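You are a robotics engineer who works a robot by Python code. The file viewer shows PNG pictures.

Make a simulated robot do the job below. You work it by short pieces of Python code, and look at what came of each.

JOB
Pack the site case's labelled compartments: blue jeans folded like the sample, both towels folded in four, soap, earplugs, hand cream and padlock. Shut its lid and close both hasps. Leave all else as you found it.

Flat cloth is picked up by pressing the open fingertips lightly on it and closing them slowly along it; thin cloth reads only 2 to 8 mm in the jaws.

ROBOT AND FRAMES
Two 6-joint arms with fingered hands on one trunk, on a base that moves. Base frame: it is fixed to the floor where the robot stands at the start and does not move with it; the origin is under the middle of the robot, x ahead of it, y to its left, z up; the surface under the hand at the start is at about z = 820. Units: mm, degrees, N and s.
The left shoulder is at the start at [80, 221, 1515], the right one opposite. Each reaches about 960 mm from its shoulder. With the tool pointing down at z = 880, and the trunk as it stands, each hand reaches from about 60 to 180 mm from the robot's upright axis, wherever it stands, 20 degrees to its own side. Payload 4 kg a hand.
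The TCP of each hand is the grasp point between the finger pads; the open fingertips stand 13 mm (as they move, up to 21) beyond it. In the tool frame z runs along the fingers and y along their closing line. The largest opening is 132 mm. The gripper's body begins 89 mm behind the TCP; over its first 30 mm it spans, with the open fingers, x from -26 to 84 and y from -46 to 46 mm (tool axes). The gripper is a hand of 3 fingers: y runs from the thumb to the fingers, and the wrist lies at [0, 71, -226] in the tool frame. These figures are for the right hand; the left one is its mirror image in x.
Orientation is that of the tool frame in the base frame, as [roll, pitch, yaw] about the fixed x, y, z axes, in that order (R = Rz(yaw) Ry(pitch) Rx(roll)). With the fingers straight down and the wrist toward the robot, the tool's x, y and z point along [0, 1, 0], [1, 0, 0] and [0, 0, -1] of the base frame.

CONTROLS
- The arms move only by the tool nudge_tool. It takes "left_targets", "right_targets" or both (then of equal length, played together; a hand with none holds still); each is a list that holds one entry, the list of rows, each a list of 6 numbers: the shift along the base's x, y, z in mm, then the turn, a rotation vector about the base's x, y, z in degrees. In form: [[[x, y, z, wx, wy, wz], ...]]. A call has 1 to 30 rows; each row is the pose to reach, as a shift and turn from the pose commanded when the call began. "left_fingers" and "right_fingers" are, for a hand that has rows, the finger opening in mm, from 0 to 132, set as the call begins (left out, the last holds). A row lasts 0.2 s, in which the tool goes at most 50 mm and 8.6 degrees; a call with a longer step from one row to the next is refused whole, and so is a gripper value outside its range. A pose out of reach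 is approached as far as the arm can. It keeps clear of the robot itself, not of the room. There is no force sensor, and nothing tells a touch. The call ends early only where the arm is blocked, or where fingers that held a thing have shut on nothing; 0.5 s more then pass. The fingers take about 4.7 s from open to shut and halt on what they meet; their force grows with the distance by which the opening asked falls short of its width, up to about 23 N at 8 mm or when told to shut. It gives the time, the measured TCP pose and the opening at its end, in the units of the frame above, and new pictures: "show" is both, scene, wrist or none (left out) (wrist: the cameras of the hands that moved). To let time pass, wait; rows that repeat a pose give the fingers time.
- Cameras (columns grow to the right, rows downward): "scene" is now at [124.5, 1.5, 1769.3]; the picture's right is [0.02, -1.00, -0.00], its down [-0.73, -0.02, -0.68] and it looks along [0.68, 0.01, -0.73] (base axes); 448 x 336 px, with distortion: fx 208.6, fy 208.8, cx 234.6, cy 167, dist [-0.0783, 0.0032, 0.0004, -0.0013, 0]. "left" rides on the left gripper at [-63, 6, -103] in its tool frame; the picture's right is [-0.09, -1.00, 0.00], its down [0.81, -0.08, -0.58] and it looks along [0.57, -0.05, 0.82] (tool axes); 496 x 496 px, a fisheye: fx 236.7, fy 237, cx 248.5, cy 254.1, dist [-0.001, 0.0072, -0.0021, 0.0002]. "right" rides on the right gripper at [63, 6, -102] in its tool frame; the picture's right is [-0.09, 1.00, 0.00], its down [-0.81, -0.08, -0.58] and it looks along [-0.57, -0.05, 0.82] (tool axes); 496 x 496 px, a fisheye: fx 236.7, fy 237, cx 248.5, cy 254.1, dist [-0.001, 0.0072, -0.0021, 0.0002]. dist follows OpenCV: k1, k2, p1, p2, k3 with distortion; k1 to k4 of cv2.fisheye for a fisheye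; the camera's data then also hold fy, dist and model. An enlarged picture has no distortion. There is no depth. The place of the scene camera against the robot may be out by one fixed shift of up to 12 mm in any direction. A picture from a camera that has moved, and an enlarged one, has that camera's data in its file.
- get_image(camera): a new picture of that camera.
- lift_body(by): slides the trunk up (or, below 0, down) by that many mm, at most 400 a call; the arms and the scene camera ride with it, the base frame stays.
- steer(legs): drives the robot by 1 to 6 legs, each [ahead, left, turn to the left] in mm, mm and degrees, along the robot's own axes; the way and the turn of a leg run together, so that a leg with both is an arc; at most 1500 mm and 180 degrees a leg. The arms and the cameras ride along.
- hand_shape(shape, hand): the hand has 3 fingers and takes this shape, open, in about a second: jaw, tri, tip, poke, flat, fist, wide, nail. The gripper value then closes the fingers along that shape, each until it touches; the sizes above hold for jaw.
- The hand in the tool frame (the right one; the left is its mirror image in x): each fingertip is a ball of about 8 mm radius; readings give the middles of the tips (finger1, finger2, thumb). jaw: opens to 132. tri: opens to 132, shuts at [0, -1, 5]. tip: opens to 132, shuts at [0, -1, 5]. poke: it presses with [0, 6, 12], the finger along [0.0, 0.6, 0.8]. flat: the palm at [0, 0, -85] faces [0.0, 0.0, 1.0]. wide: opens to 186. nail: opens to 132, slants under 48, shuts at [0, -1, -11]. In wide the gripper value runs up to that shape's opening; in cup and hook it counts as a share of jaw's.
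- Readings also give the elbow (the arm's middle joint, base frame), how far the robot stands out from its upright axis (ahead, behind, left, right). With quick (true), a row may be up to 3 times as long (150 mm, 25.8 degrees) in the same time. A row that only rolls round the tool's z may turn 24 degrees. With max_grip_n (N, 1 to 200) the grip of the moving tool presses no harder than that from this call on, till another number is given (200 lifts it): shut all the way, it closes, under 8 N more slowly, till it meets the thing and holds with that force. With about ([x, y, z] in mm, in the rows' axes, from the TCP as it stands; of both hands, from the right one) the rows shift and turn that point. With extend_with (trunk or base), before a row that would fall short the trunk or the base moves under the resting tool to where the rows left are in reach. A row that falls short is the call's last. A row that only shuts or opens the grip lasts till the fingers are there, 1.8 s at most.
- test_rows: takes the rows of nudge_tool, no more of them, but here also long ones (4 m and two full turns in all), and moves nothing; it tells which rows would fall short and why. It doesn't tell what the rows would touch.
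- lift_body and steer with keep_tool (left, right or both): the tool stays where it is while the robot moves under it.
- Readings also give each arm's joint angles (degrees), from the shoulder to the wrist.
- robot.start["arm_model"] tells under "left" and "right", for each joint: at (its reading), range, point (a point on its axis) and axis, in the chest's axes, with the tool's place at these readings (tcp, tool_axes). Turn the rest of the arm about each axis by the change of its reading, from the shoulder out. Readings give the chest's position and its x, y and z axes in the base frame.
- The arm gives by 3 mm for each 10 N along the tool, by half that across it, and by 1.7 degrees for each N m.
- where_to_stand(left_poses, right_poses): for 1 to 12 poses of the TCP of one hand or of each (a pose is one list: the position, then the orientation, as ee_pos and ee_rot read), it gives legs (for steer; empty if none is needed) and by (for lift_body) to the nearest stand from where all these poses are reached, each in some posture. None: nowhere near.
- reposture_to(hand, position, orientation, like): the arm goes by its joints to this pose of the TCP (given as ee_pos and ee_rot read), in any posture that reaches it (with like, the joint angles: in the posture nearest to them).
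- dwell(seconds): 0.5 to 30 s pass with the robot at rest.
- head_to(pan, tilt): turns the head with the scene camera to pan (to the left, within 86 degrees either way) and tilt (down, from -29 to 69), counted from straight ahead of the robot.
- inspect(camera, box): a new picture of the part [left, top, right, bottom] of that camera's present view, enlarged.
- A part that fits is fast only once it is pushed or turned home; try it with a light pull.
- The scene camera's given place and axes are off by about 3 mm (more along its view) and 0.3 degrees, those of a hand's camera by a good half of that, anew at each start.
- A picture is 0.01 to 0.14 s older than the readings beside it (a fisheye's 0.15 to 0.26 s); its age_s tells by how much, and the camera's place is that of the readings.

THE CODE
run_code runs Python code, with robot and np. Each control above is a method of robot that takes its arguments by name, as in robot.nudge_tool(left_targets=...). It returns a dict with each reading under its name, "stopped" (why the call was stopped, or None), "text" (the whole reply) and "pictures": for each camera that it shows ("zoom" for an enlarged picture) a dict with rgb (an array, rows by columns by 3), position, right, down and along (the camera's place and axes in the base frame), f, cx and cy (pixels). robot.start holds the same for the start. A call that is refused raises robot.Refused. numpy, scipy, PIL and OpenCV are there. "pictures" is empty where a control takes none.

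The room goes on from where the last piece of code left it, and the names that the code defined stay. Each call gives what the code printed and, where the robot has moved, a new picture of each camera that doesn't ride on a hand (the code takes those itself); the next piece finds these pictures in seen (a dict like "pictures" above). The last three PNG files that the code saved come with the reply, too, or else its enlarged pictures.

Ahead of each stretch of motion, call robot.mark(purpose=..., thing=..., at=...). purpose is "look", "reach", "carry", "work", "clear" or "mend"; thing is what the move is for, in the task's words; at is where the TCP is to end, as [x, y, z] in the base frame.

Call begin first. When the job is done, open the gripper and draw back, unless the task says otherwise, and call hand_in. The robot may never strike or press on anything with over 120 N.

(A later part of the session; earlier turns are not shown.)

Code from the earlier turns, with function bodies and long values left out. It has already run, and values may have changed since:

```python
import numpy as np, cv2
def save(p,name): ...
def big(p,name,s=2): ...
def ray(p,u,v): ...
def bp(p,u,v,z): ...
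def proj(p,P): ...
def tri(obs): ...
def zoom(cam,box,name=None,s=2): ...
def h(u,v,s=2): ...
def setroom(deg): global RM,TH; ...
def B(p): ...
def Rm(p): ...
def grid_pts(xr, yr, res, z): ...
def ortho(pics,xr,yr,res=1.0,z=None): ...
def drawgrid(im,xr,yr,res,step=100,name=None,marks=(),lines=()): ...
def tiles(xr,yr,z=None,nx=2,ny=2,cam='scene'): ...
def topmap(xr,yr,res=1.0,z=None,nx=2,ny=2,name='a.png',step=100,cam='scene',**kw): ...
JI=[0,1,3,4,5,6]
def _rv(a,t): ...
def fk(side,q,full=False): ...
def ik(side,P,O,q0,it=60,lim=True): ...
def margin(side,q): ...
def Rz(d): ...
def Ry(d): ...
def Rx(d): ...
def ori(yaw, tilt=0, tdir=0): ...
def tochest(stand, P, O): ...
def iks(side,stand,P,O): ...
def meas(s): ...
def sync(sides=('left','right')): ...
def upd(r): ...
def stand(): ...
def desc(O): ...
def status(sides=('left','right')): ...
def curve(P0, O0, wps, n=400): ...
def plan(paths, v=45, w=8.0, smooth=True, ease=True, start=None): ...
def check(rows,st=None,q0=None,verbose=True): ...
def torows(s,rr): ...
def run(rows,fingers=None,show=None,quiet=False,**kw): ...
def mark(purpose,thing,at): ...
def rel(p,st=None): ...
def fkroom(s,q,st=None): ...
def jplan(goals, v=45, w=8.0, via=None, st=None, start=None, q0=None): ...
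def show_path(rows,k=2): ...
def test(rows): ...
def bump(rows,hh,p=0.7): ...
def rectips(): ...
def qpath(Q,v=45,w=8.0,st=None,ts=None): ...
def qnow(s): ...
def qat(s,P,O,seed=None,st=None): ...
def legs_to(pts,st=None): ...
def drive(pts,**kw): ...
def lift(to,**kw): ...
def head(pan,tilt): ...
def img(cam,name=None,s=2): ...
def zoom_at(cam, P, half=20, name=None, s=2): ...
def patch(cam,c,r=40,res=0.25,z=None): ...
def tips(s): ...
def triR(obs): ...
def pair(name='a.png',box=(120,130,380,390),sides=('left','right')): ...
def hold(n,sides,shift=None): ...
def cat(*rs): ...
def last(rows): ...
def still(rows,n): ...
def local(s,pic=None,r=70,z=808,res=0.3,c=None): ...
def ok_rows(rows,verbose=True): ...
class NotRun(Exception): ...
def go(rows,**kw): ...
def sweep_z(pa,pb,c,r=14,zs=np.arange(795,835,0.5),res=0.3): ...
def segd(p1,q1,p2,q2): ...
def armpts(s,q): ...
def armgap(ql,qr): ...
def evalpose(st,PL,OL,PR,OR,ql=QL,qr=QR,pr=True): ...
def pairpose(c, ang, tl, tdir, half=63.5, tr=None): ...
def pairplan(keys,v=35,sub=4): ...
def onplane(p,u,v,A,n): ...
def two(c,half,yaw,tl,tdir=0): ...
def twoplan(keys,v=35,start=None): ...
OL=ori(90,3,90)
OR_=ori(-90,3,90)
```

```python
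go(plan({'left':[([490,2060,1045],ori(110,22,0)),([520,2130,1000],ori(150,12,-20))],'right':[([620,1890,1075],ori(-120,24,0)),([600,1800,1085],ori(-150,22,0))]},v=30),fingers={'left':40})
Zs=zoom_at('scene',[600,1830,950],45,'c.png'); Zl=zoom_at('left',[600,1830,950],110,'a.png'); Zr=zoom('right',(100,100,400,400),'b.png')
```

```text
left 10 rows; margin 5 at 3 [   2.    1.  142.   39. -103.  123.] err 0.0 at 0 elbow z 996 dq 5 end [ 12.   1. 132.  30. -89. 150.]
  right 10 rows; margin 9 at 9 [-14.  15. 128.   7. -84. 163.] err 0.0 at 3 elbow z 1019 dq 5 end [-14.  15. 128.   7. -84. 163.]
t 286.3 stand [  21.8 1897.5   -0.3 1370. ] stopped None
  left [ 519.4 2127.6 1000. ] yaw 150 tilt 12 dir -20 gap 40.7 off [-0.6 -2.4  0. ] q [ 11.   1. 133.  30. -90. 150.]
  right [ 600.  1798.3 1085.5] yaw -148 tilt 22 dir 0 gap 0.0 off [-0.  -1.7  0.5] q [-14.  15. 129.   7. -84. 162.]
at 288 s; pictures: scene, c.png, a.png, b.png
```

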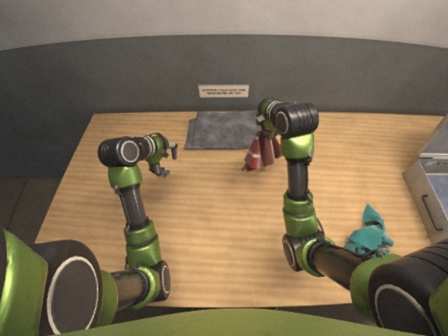

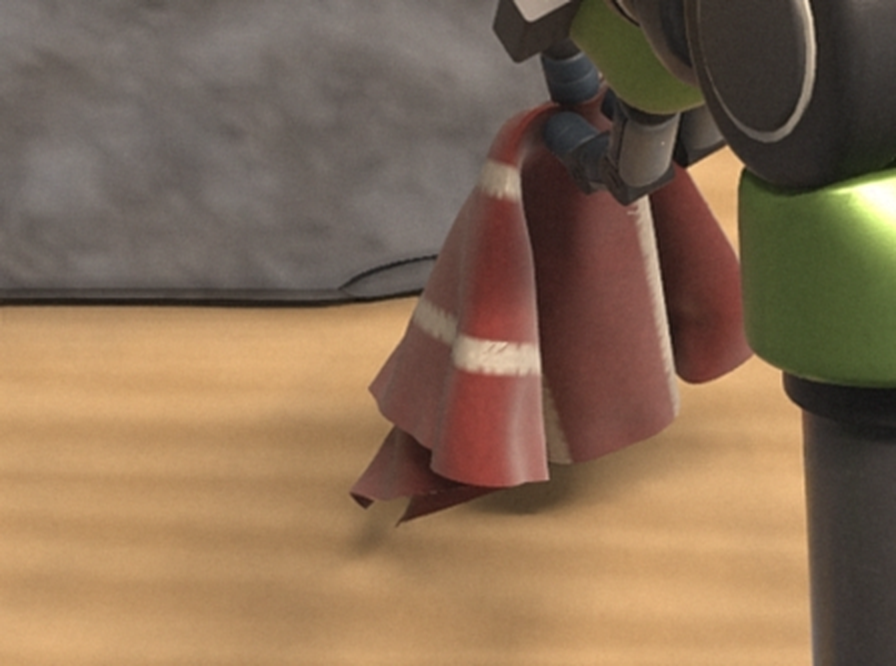

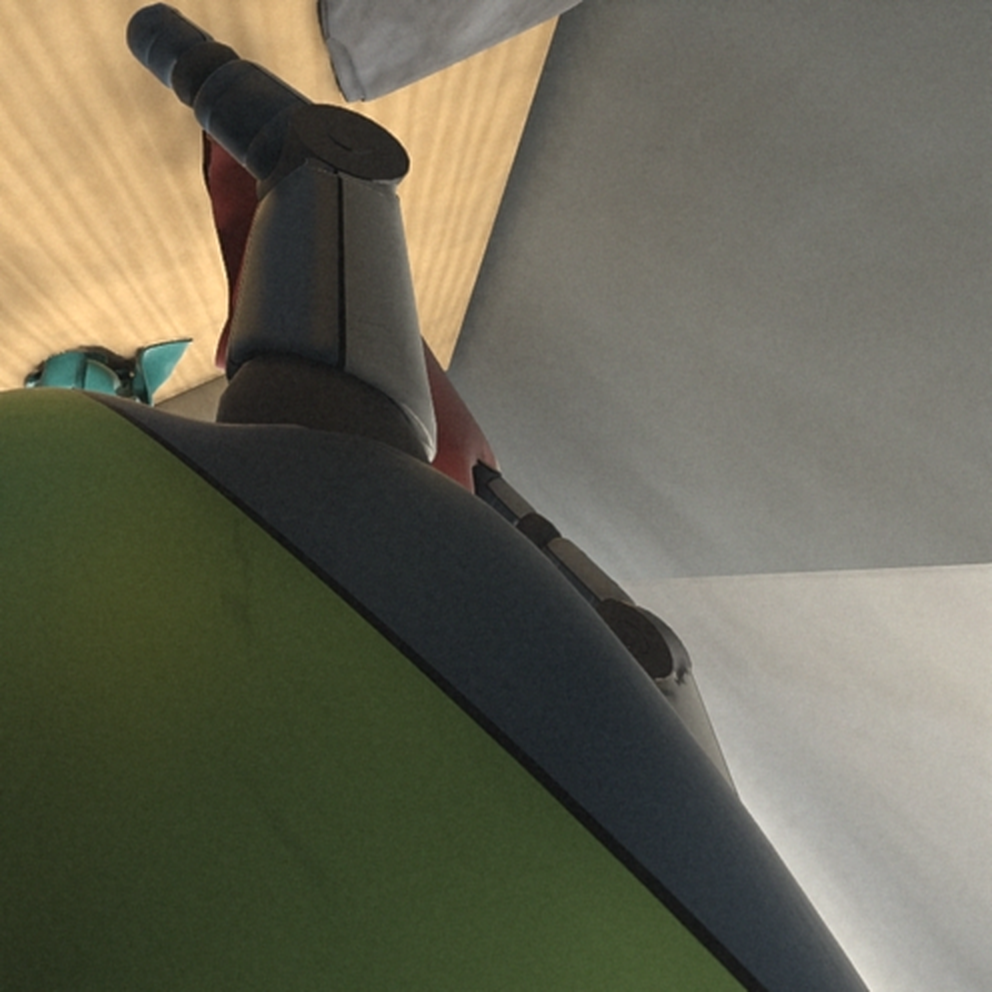

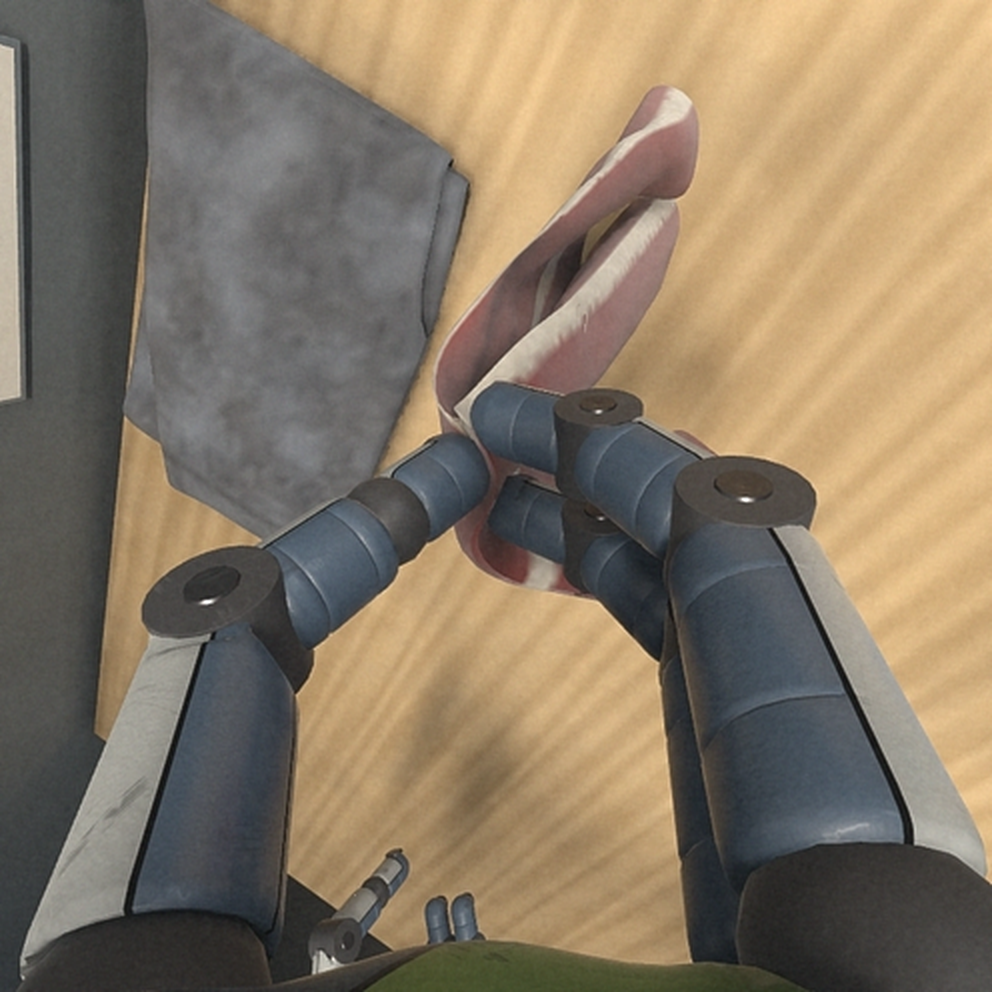

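```python
print(status() if callable(status) else status)
img('scene','s0.png'); img('left','l0.png'); img('right','r0.png')
```

```text
t 286.3 stand [  21.8 1897.5   -0.3 1370. ] stopped None
  left [ 519.4 2127.6 1000. ] yaw 150 tilt 12 dir -20 gap 40.7 off [-0.6 -2.4  0. ] q [ 11.   1. 133.  30. -90. 150.]
  right [ 600.  1798.3 1085.5] yaw -148 tilt 22 dir 0 gap 0.0 off [-0.  -1.7  0.5] q [-14.  15. 129.   7. -84. 162.]
None
at 289 s; pictures: s0.png, l0.png, r0.png
```

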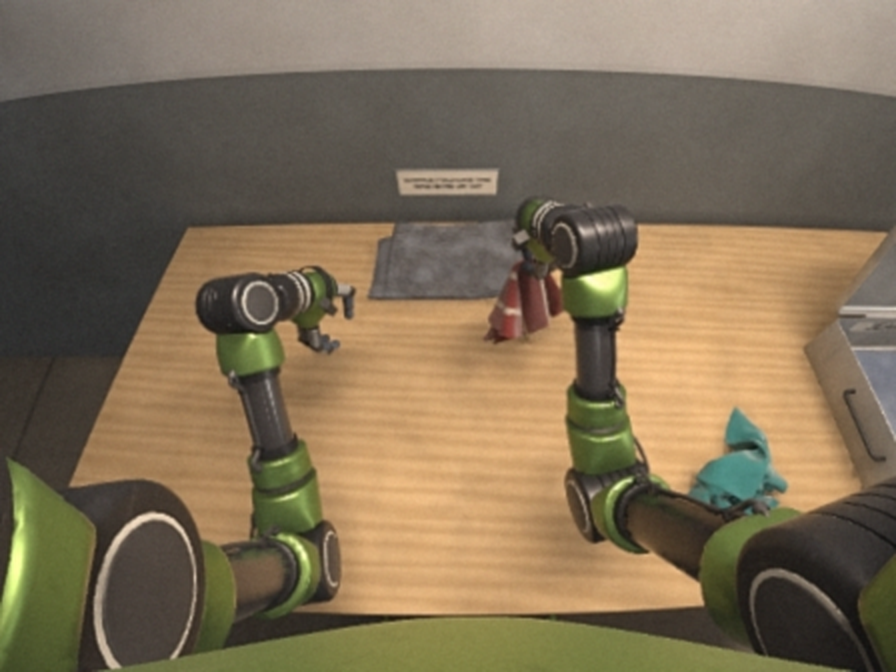

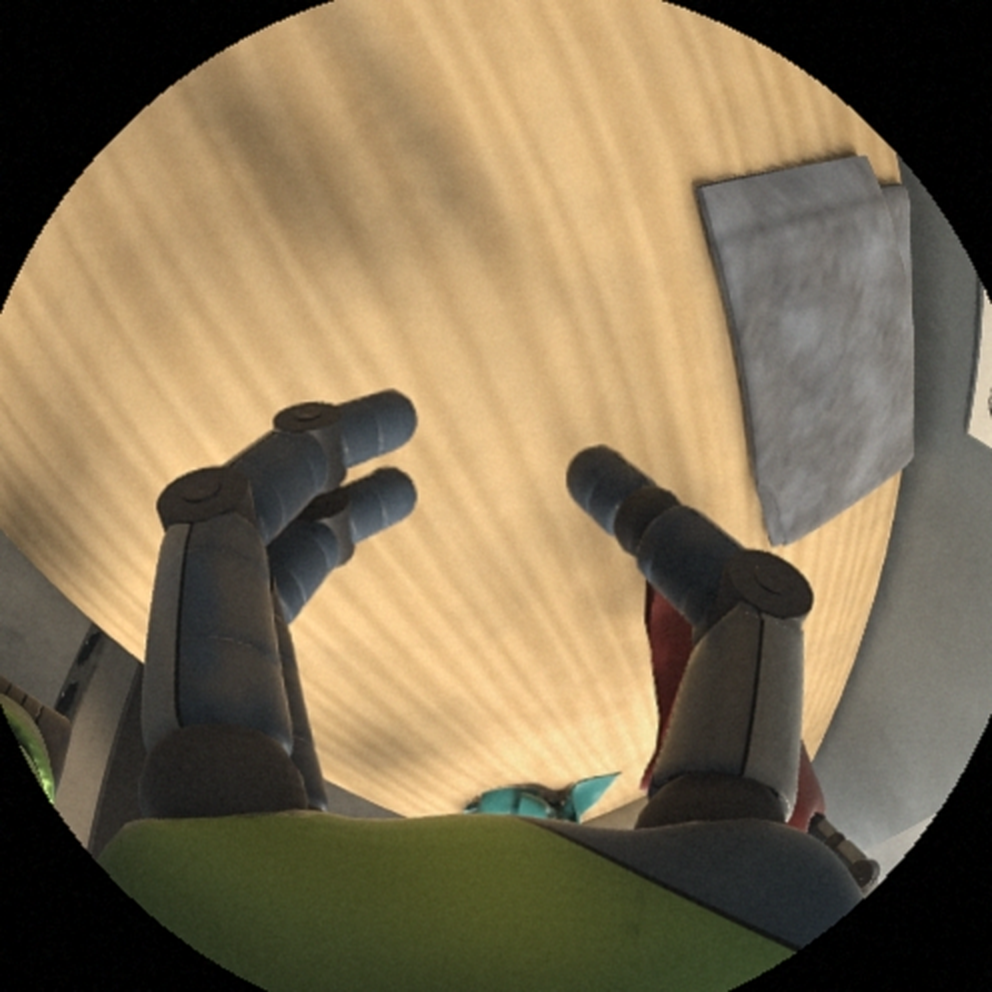

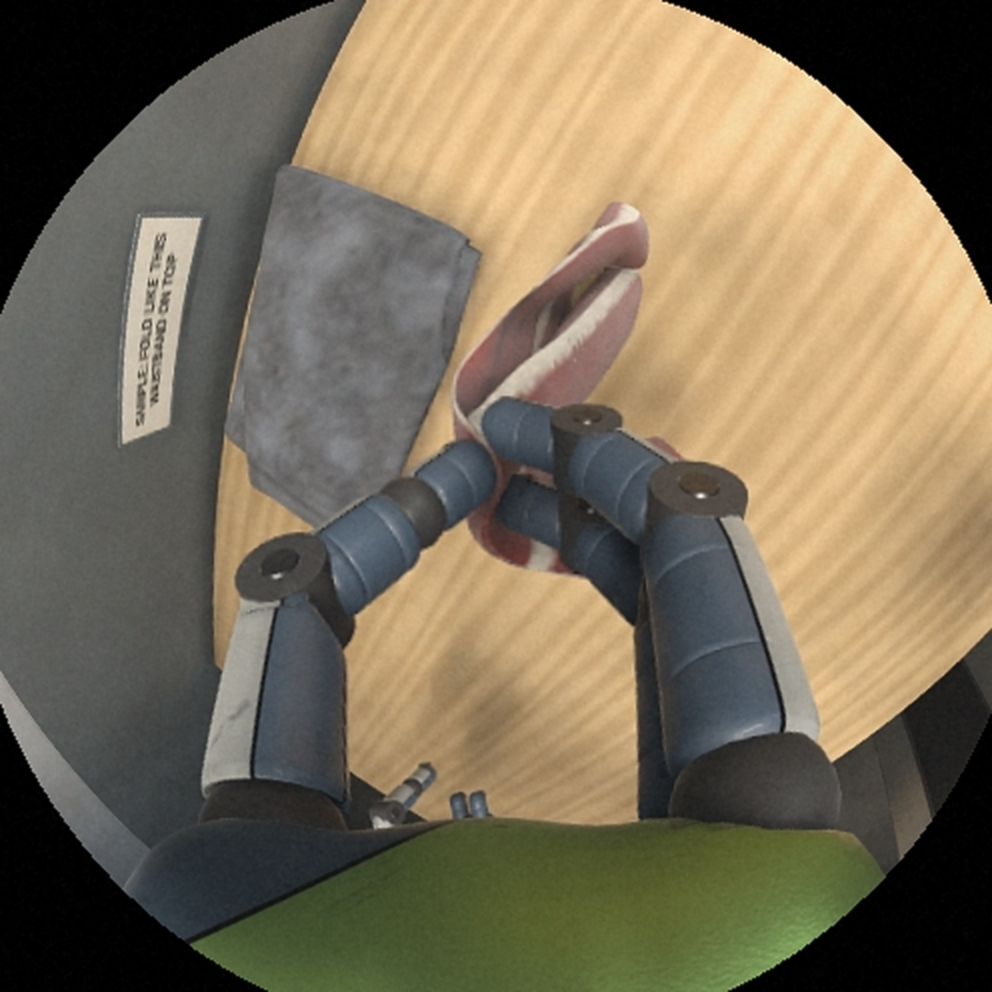

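```python
zoom('scene',[230,105,300,185],'z0.png')
zoom('right',[200,80,360,300],'z1.png')
```

```text
at 289 s; pictures: z0.png, z1.png
```

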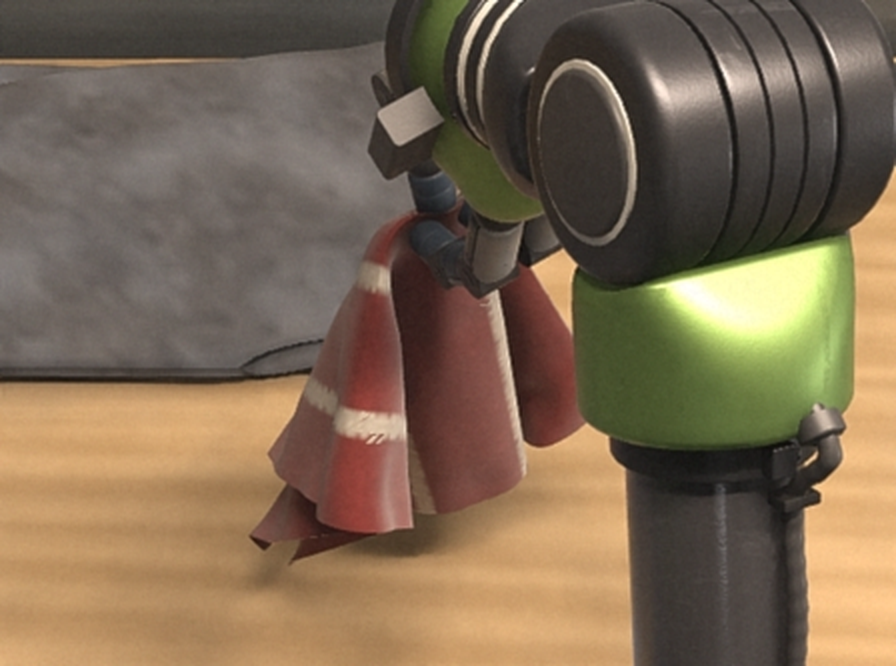

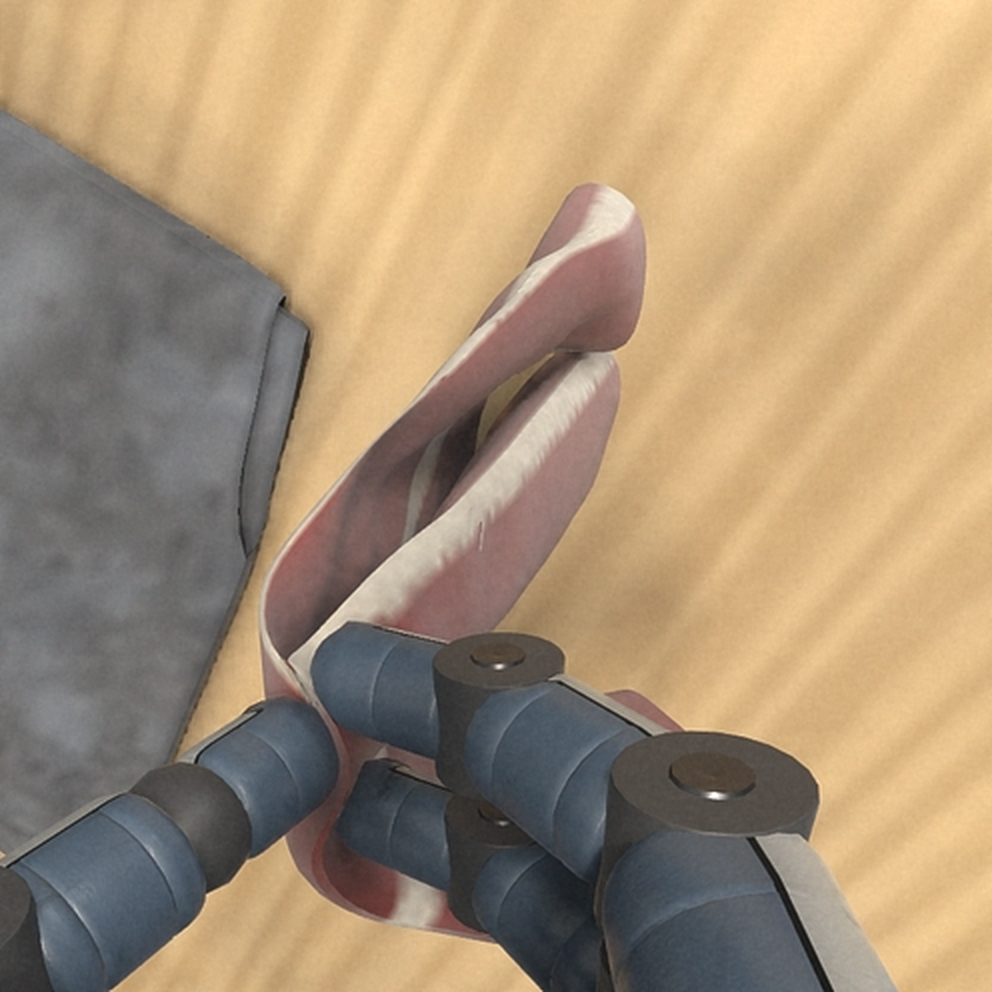

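```python
import time
Zs=zoom('scene',[230,105,300,185],'z0.png'); print(Zs['rgb'].shape)
PR,OR=meas('right'); print(tips('right').round())
def onsphere(p,u,v,C,r):
    o,d=ray(p,u,v); o=Rm(o); d=Rm(d); d=d/np.linalg.norm(d); b=(C-o)@d; q=r*r-(np.linalg.norm(C-o)**2-b*b)
    return [(o+d*(b+sg*np.sqrt(max(q,0)))).round() for sg in(-1,1)],round(float(np.sqrt(np.linalg.norm(C-o)**2-b*b)))
C=tips('right').mean(0)
for nm,uv,r in [('hem roll',(370,530),140),('hem2',(275,462),140),('corner',(252,540),255),('corner2',(292,560),255),('stripe',(370,425),100),('stripe0',(375,277),40)]:
    print(nm,onsphere(Zs,*h(*uv),C,r))
st=stand()
for yaw,tl,td in [(40,65,-50),(32,60,-58),(50,60,-40),(60,60,-30),(-140,60,-50),(-150,60,-60)]:
    for P in [(470,1950,1000),(540,1870,960)]:
        for seed in ([10,10,0,100,60,-60,0],[10,10,0,100,60,-60,150]):
            q,e=ik('left',*tochest(st,np.array(P,float),ori(yaw,tl,td)),seed,it=200)
            if e<1: print(yaw,tl,td,P,q[JI].round(),'gap %.0f'%armgap(q,qnow('right'))); break
        else: print(yaw,tl,td,P,'no',q[JI].round(),round(e))
```

```text
(333, 448, 3)
[[ 603. 1785. 1081.]
 [ 592. 1806. 1077.]
 [ 608. 1802. 1085.]]
hem roll ([array([ 466., 1831., 1061.]), array([ 525., 1819.,  965.])], 128)
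hem2 ([array([ 480., 1867., 1087.]), array([ 564., 1859.,  961.])], 118)
corner ([array([ 385., 1880., 1188.]), array([ 599., 1866.,  835.])], 150)
corner2 ([array([ 380., 1869., 1186.]), array([ 589., 1845.,  831.])], 150)
stripe ([array([ 507., 1829., 1072.]), array([ 563., 1819.,  991.])], 87)
stripe0 ([array([ 571., 1824., 1082.]), array([ 600., 1820., 1048.])], 33)
40 65 -50 (470, 1950, 1000) [   7.  -11.  124.   76. -106.   36.] gap 307
40 65 -50 (540, 1870, 960) [ -7.  -2. 108.  71. -91.  34.] gap 247
32 60 -58 (470, 1950, 1000) no [   6.   -5.  122.   76. -115.   40.] 3
32 60 -58 (540, 1870, 960) [  -6.    4.  105.   70. -102.   36.] gap 239
50 60 -40 (470, 1950, 1000) [  3. -15. 131.  68. -97.  46.] gap 293
50 60 -40 (540, 1870, 960) [-11.  -5. 114.  63. -82.  45.] gap 235
60 60 -30 (470, 1950, 1000) [ -2. -20. 134.  62. -84.  50.] gap 280
60 60 -30 (540, 1870, 960) [-16.  -8. 118.  56. -70.  53.] gap 232
-140 60 -50 (470, 1950, 1000) [-18. -26. 139. -16. -47. -94.] gap 299
-140 60 -50 (540, 1870, 960) [-29. -12. 121. -29. -48. -80.] gap 238
-150 60 -60 (470, 1950, 1000) [  -9.  -24.  137.    8.  -46. -119.] gap 300
-150 60 -60 (540, 1870, 960) [ -22.  -11.  120.   -9.  -42. -101.] gap 239
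at 289 s; pictures: z0.png
```

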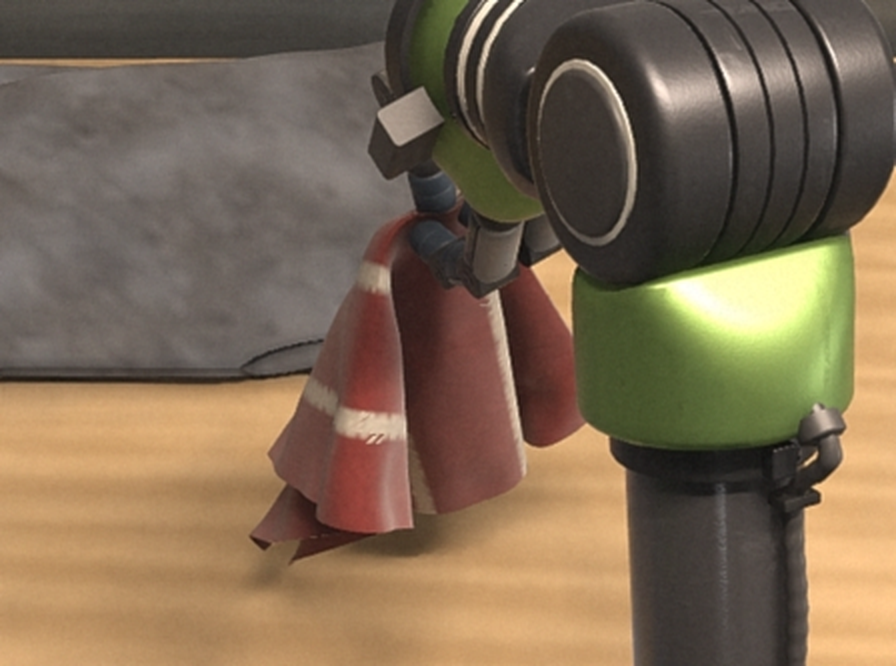

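```python
O1=ori(60,60,-30); P1=np.array([445,1895,1005.])
mark('mend','red towel',P1)
rows=plan({'left':[(np.array([455,2010,1010.]),ori(105,35,-28)),(P1,O1)]},v=40)
r=go(rows,fingers={'left':70})
L1=img('left','l0.png'); S1=zoom('scene',[200,105,300,200],'z0.png')
```

```text
left 13 rows; margin 5 at 4 [  6. -15. 142.  51. -83. 117.] err 0.0 at 5 elbow z 993 dq 8 end [-17. -22. 137.  54. -73.  58.]
t 292.1 stand [  21.8 1897.5   -0.3 1370. ] stopped None
  left [ 444.1 1892.7 1005.4] yaw 60 tilt 60 dir -30 gap 69.3 off [-0.9 -2.3  0.4] q [-18. -23. 138.  54. -72.  58.]
at 292 s; pictures: scene, l0.png, z0.png
```

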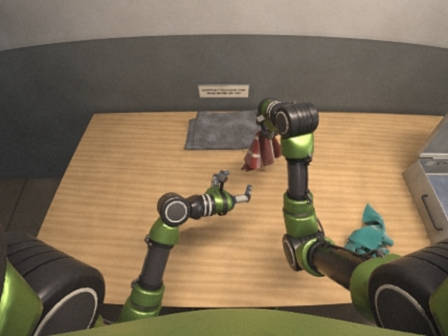

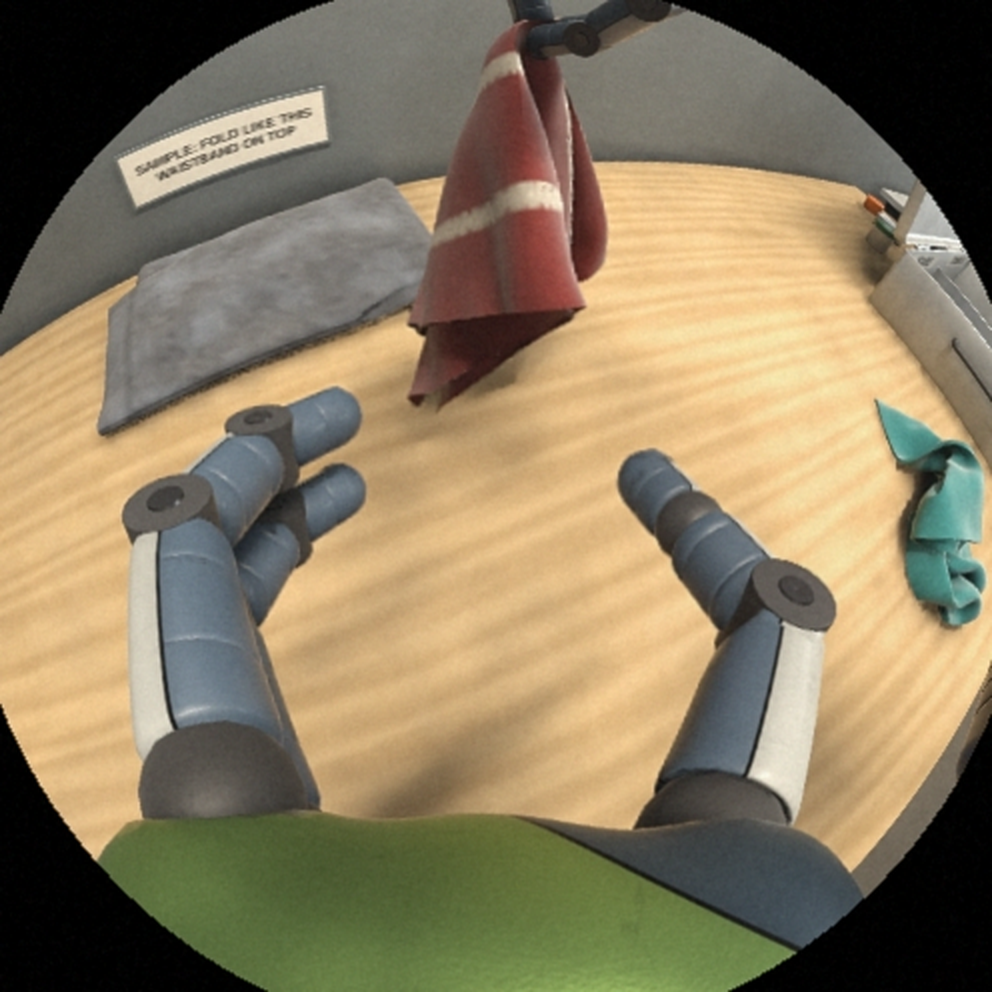

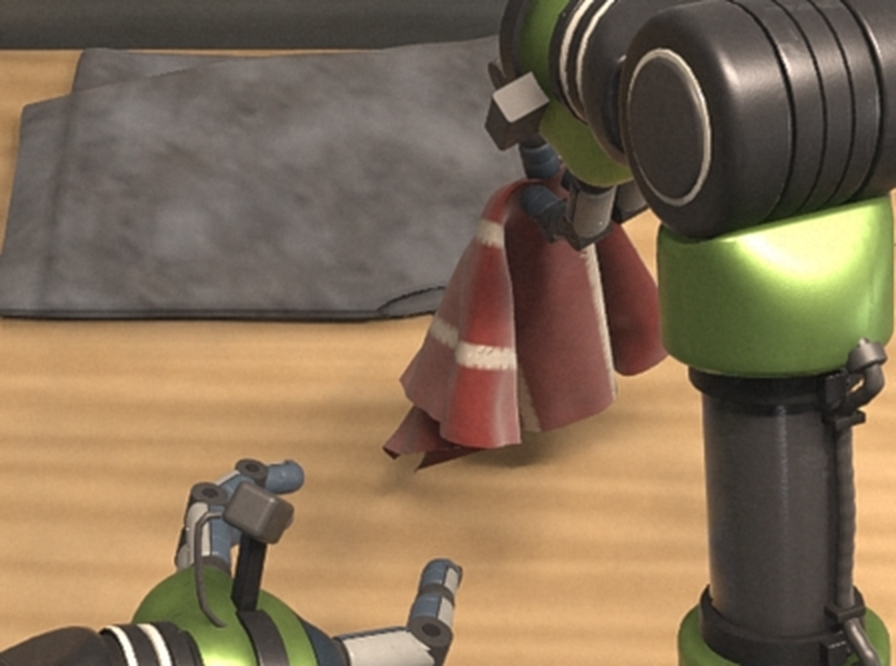

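```python
ZL=zoom('left',[170,0,340,215],'l1.png'); S1=zoom('scene',[232,120,286,178],'z0.png'); print(ZL['rgb'].shape,S1['rgb'].shape)
```

```text
(496, 496, 3) (333, 448, 3)
at 292 s; pictures: l1.png, z0.png
```

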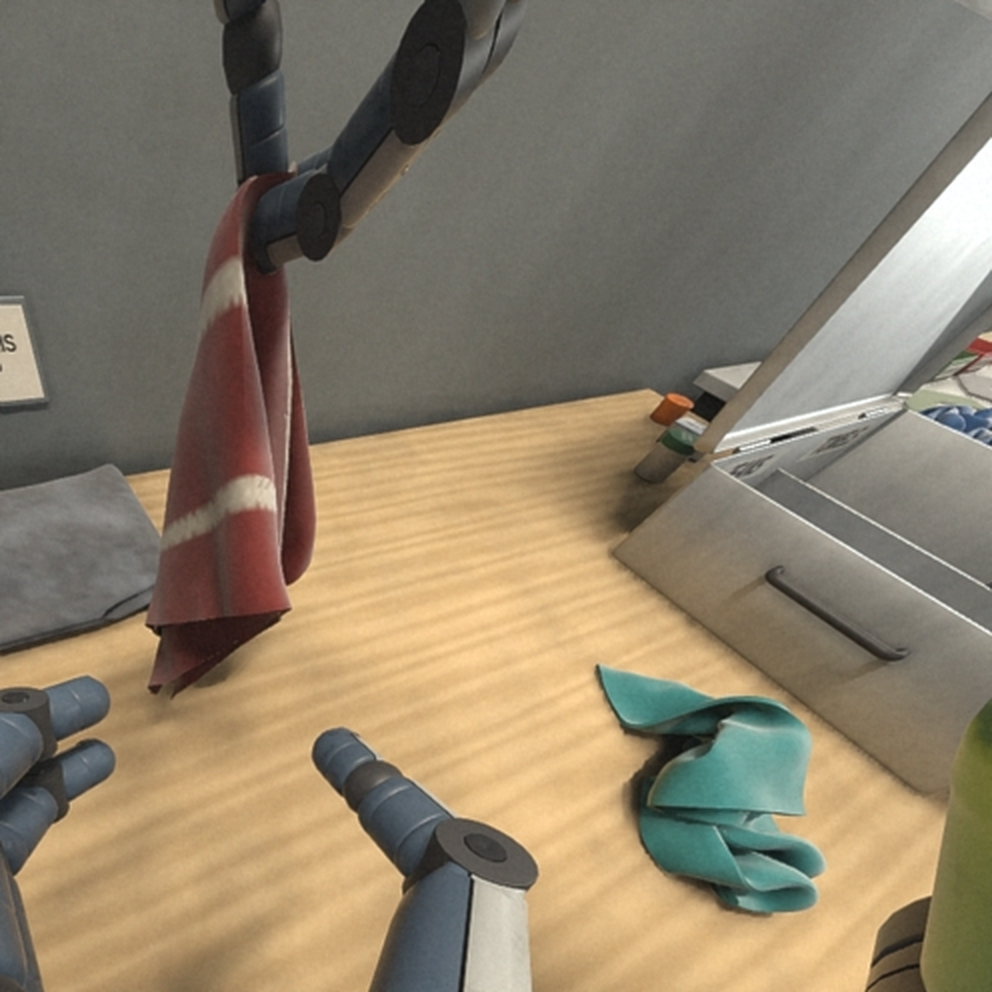

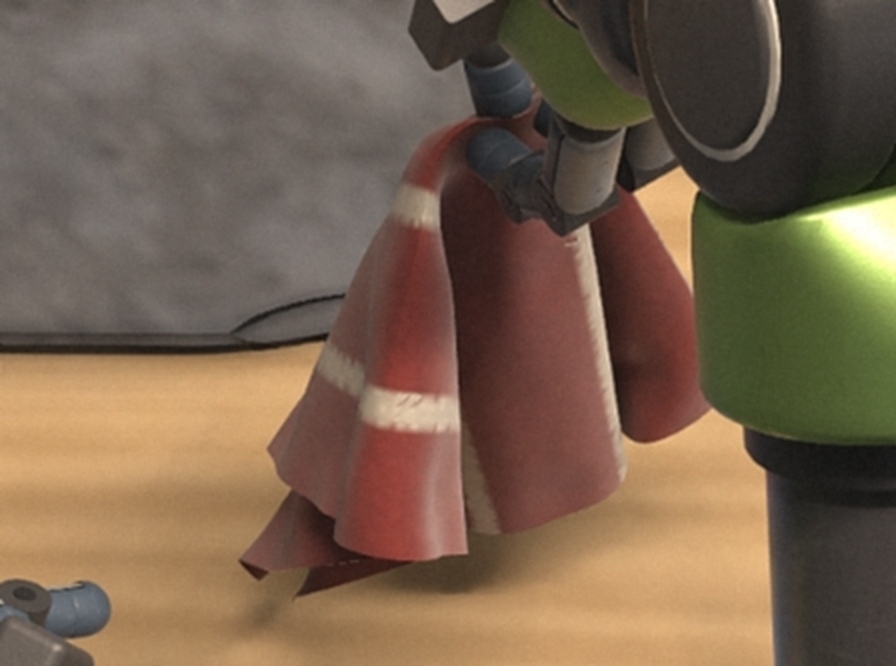

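```python
ZL=zoom('left',[195,95,315,215],'l1.png')
ZL2=zoom('left',[200,10,320,130],'l2.png')
```

```text
at 292 s; pictures: l1.png, l2.png
```

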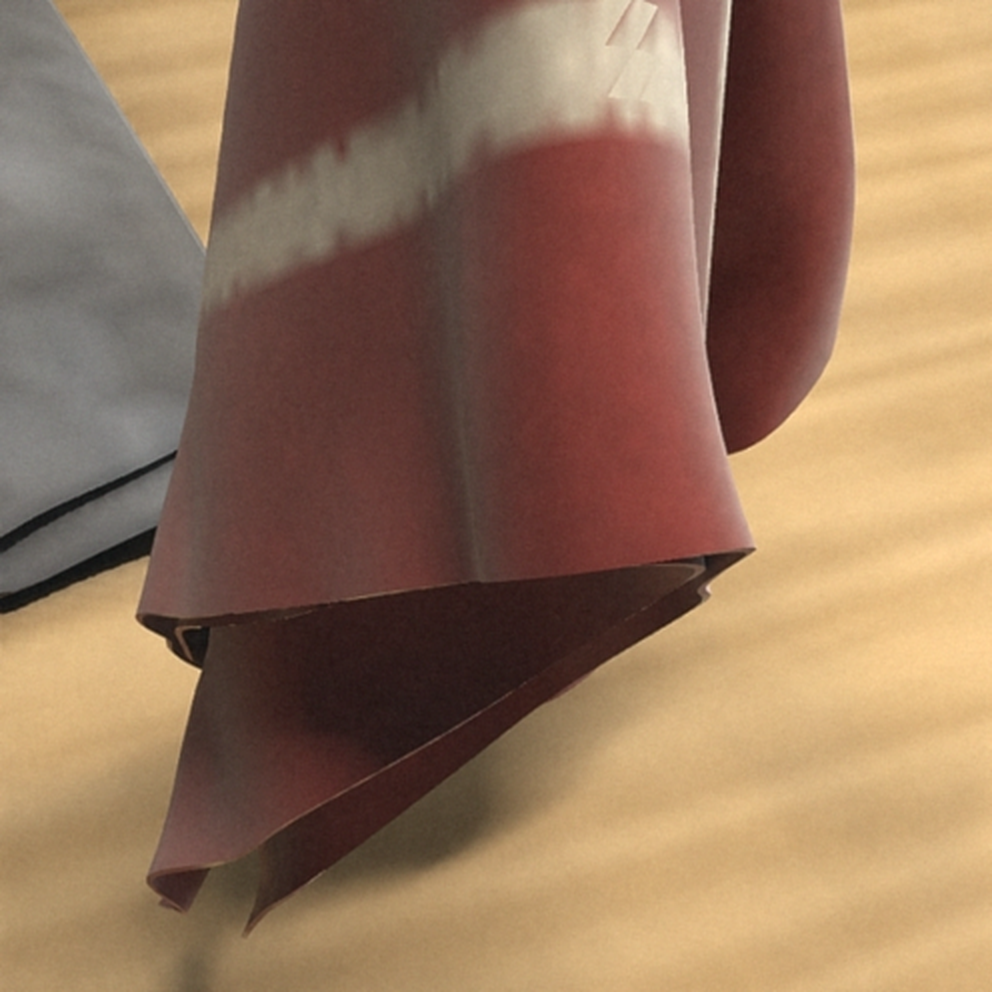

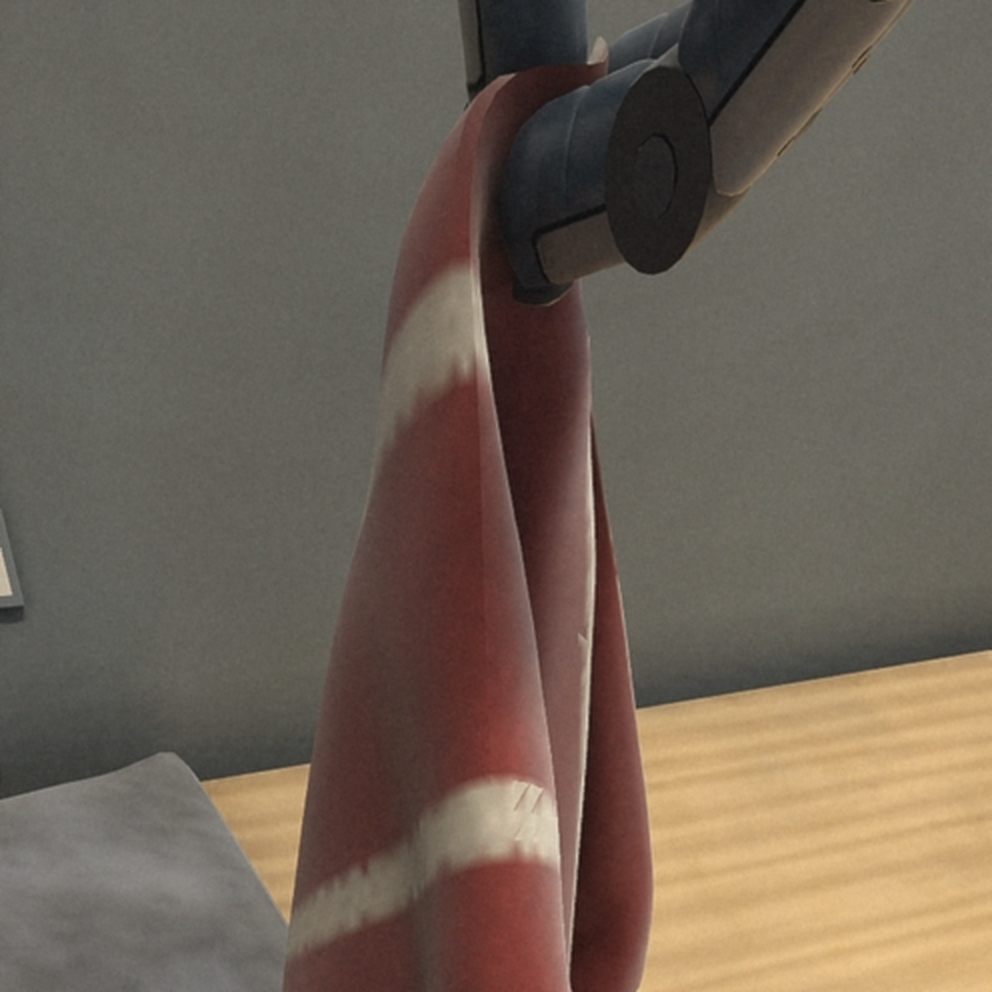

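```python
for nm,a,b in [('hemL',(268,448),(138,617)),('crease',(336,542),(480,582)),('hemR',(467,553),(754,548)),('c1',(240,560),(148,880)),('c1b',(265,577),(182,908)),('c2',(295,597),(246,936)),('stripeR',(458,432),(688,148)),('hatch',(408,403),(635,35)),('stripecrease',(362,420),(440,195))]:
    P,e=triR([(S1,*h(*a)),(ZL,*h(*b))]); print(nm,P.round(),np.round(e,1),'dist from pinch %.0f'%np.linalg.norm(P-C))
ZL3=zoom('left',[262,140,302,180],'l1.png'); ZL4=zoom('left',[198,140,238,180],'l2.png')
```

```text
hemL [ 605. 1861.  909.] [0.6 0.6] dist from pinch 183
crease [ 522. 1844.  980.] [0.7 0.7] dist from pinch 136
hemR [ 523. 1802.  972.] [0.2 0.2] dist from pinch 134
c1 [ 592. 1869.  856.] [0.8 0.8] dist from pinch 237
c1b [ 602. 1859.  828.] [1.6 1.6] dist from pinch 260
c2 [ 599. 1847.  816.] [0.2 0.2] dist from pinch 269
stripeR [ 544. 1808. 1009.] [1.6 1.6] dist from pinch 92
hatch [ 541. 1824. 1027.] [0.9 0.9] dist from pinch 85
stripecrease [ 550. 1837. 1007.] [1.2 1.2] dist from pinch 98
at 292 s; pictures: l1.png, l2.png
```

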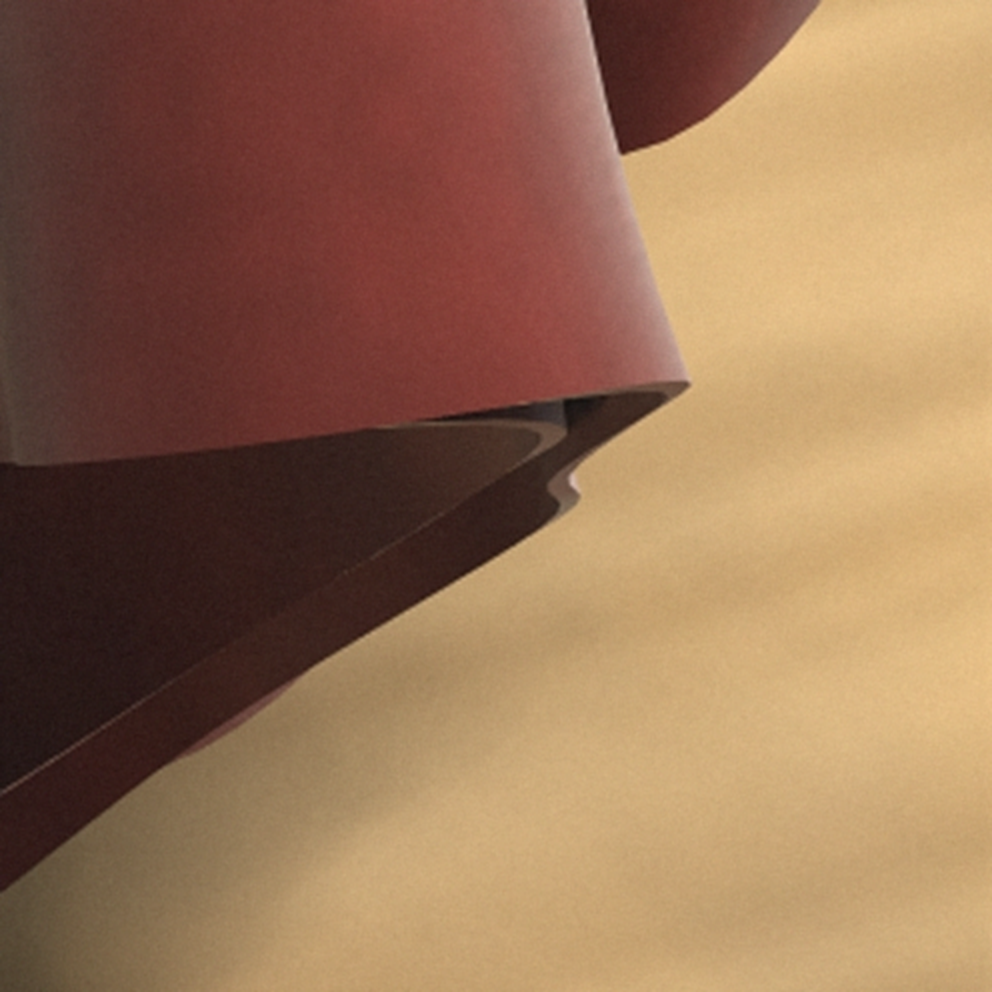

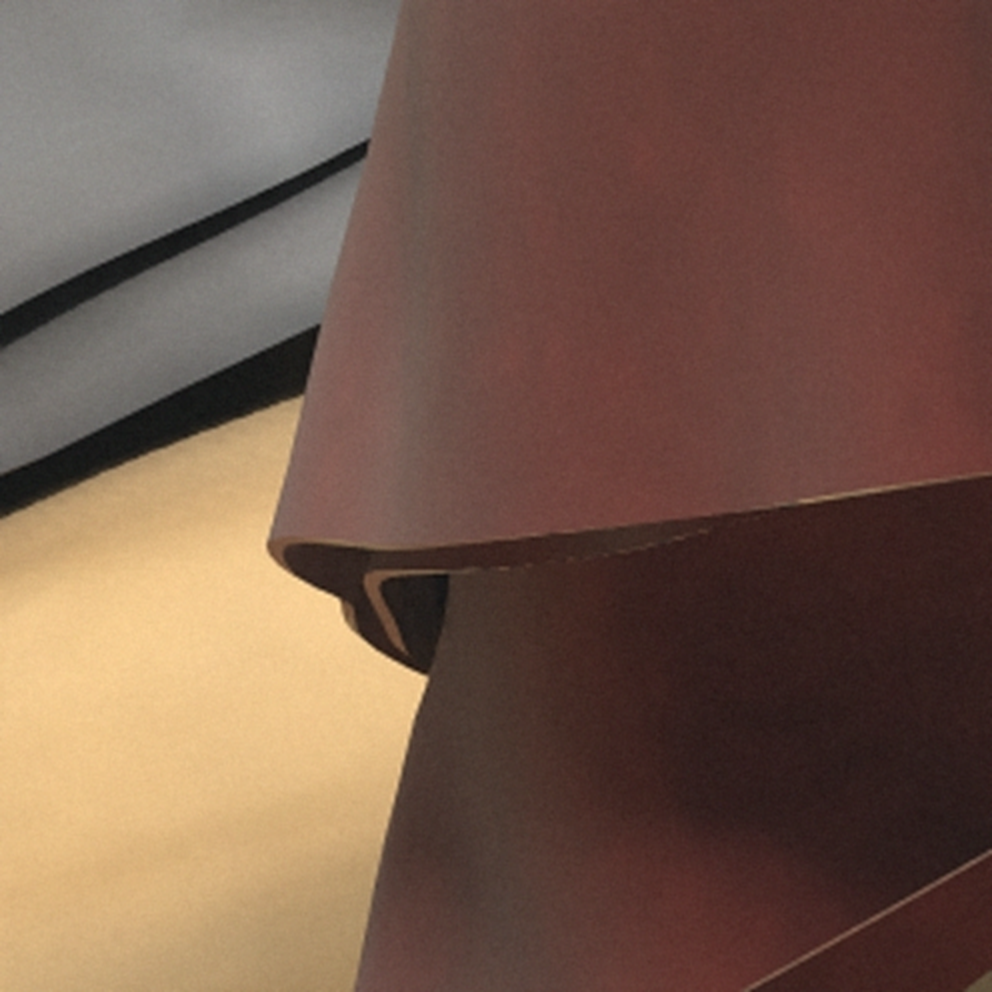

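```python
qr=qnow('right'); ql0=qnow('left')
for yaw,tl,td in [(90,62,0),(85,62,-5),(80,62,-10),(75,62,-15),(80,55,-10),(80,70,-10)]:
    for P in [(480,1835,1025),(541,1823,995)]:
        q,e=ik('left',*tochest(st,np.array(P,float),ori(yaw,tl,td)),ql0,it=200)
        print(yaw,tl,td,P,q[JI].round(),round(e),'gap %.0f'%armgap(q,qr), 'margin %.0f'%margin('left',q))
```

```text
90 62 0 (480, 1835, 1025) [-50. -12. 131.  -7. -51. 116.] 0 gap 126 margin 16
90 62 0 (541, 1823, 995) [-43.  -6. 120.   1. -46. 108.] 0 gap 150 margin 27
85 62 -5 (480, 1835, 1025) [-46. -13. 132.   3. -50. 106.] 0 gap 133 margin 15
85 62 -5 (541, 1823, 995) [-40.  -6. 121.  11. -46.  98.] 0 gap 161 margin 26
80 62 -10 (480, 1835, 1025) [-42. -14. 133.  13. -51.  97.] 0 gap 140 margin 14
80 62 -10 (541, 1823, 995) [-36.  -7. 121.  21. -48.  88.] 0 gap 170 margin 26
75 62 -15 (480, 1835, 1025) [-38. -14. 133.  23. -54.  87.] 0 gap 148 margin 14
75 62 -15 (541, 1823, 995) [-33.  -7. 121.  30. -52.  79.] 0 gap 179 margin 26
80 55 -10 (480, 1835, 1025) [-41. -10. 134.  15. -62. 100.] 0 gap 136 margin 13
80 55 -10 (541, 1823, 995) [-35.  -4. 122.  21. -58.  93.] 0 gap 165 margin 25
80 70 -10 (480, 1835, 1025) [-44. -17. 131.  12. -39.  92.] 0 gap 145 margin 16
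80 70 -10 (541, 1823, 995) [-38. -10. 119.  23. -37.  81.] 0 gap 178 margin 28
at 292 s; pictures: none, as the robot has not moved
```

```python
O2=ori(80,63,-10); P2=np.array([541,1825,997.])
mark('mend','red towel',P2)
rows=plan({'left':[(P2-55*O2[:,2],O2),(P2,O2)]},v=[35,22])
r=go(rows)
L1=img('left','l0.png'); S1=zoom('scene',[222,115,292,185],'z0.png'); print(tips('left').round())
```

```text
left 6 rows; margin 11 at 0 [-27. -20. 136.  42. -62.  70.] err 0.0 at 3 elbow z 994 dq 14 end [-36.  -8. 122.  21. -47.  87.]
t 293.8 stand [  21.9 1897.4   -0.3 1370. ] stopped None
  left [ 540.3 1822.3  997.2] yaw 80 tilt 63 dir -10 gap 69.5 off [-0.7 -2.7  0.2] q [-37.  -8. 122.  21. -47.  88.]
[[ 557. 1862. 1006.]
 [ 547. 1864.  985.]
 [ 537. 1778.  994.]]
at 294 s; pictures: scene, l0.png, z0.png
```

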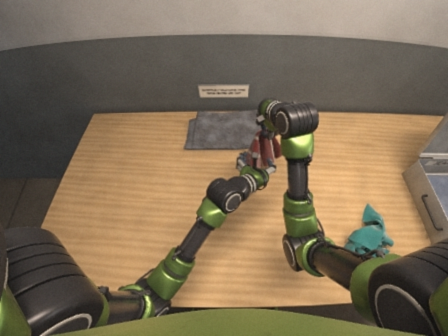

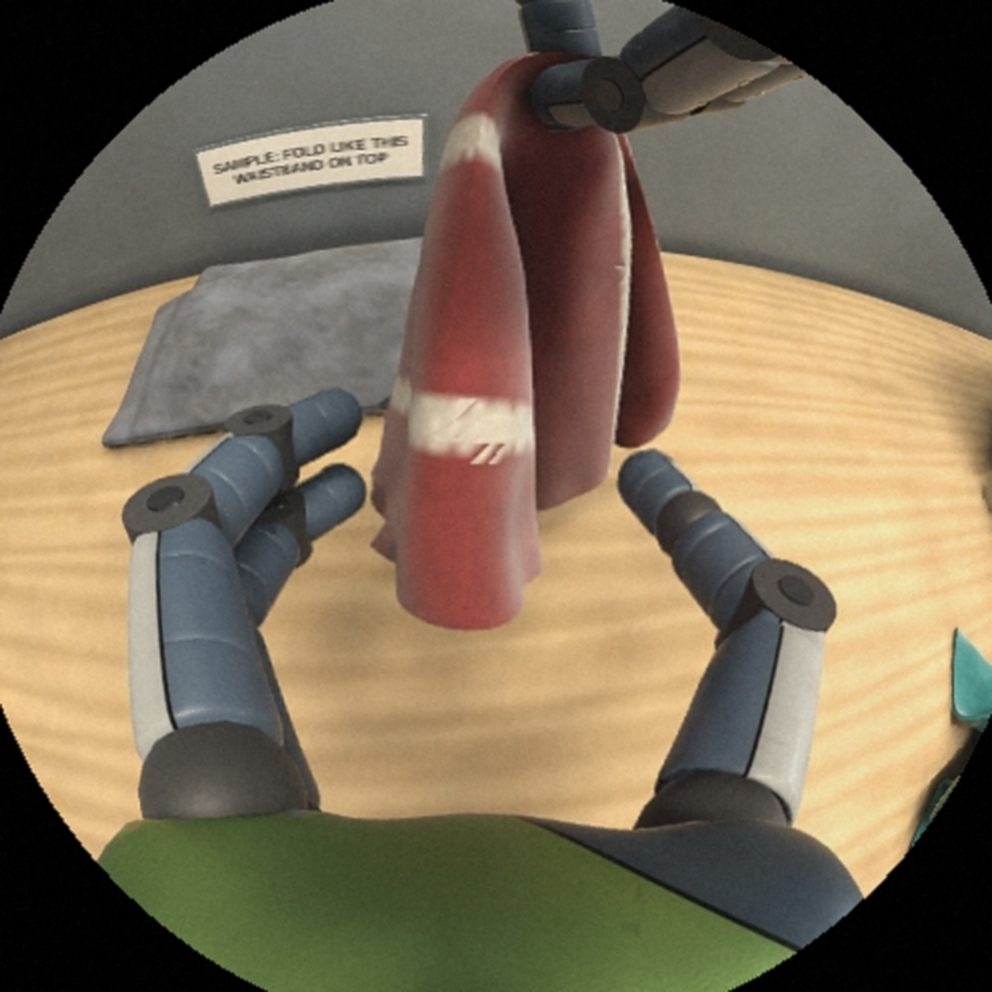

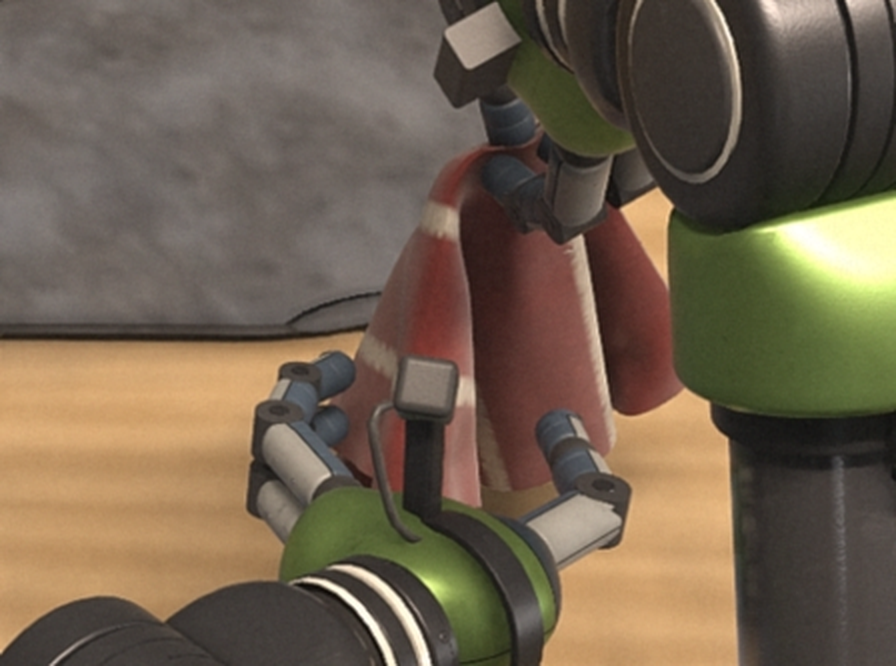

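```python
rows=cat(hold(4,['left'],{'left':O2[:,1]*6+O2[:,2]*2}))
rows=still(rows,7)
r=run(rows,fingers={'left':0})
L1=img('left','l0.png'); S1=zoom('scene',[222,115,292,185],'z0.png'); print(tips('left').round())
```

```text
t 297.0 stand [  21.8 1897.5   -0.3 1370. ] stopped None
  left [ 543.5 1828.2  996.2] yaw 80 tilt 63 dir -10 gap 0.0 off [-0.3 -2.4  0.1] q [-36.  -8. 122.  22. -48.  87.]
[[ 556. 1836. 1004.]
 [ 546. 1837.  982.]
 [ 546. 1819.  994.]]
at 298 s; pictures: scene, l0.png, z0.png
```

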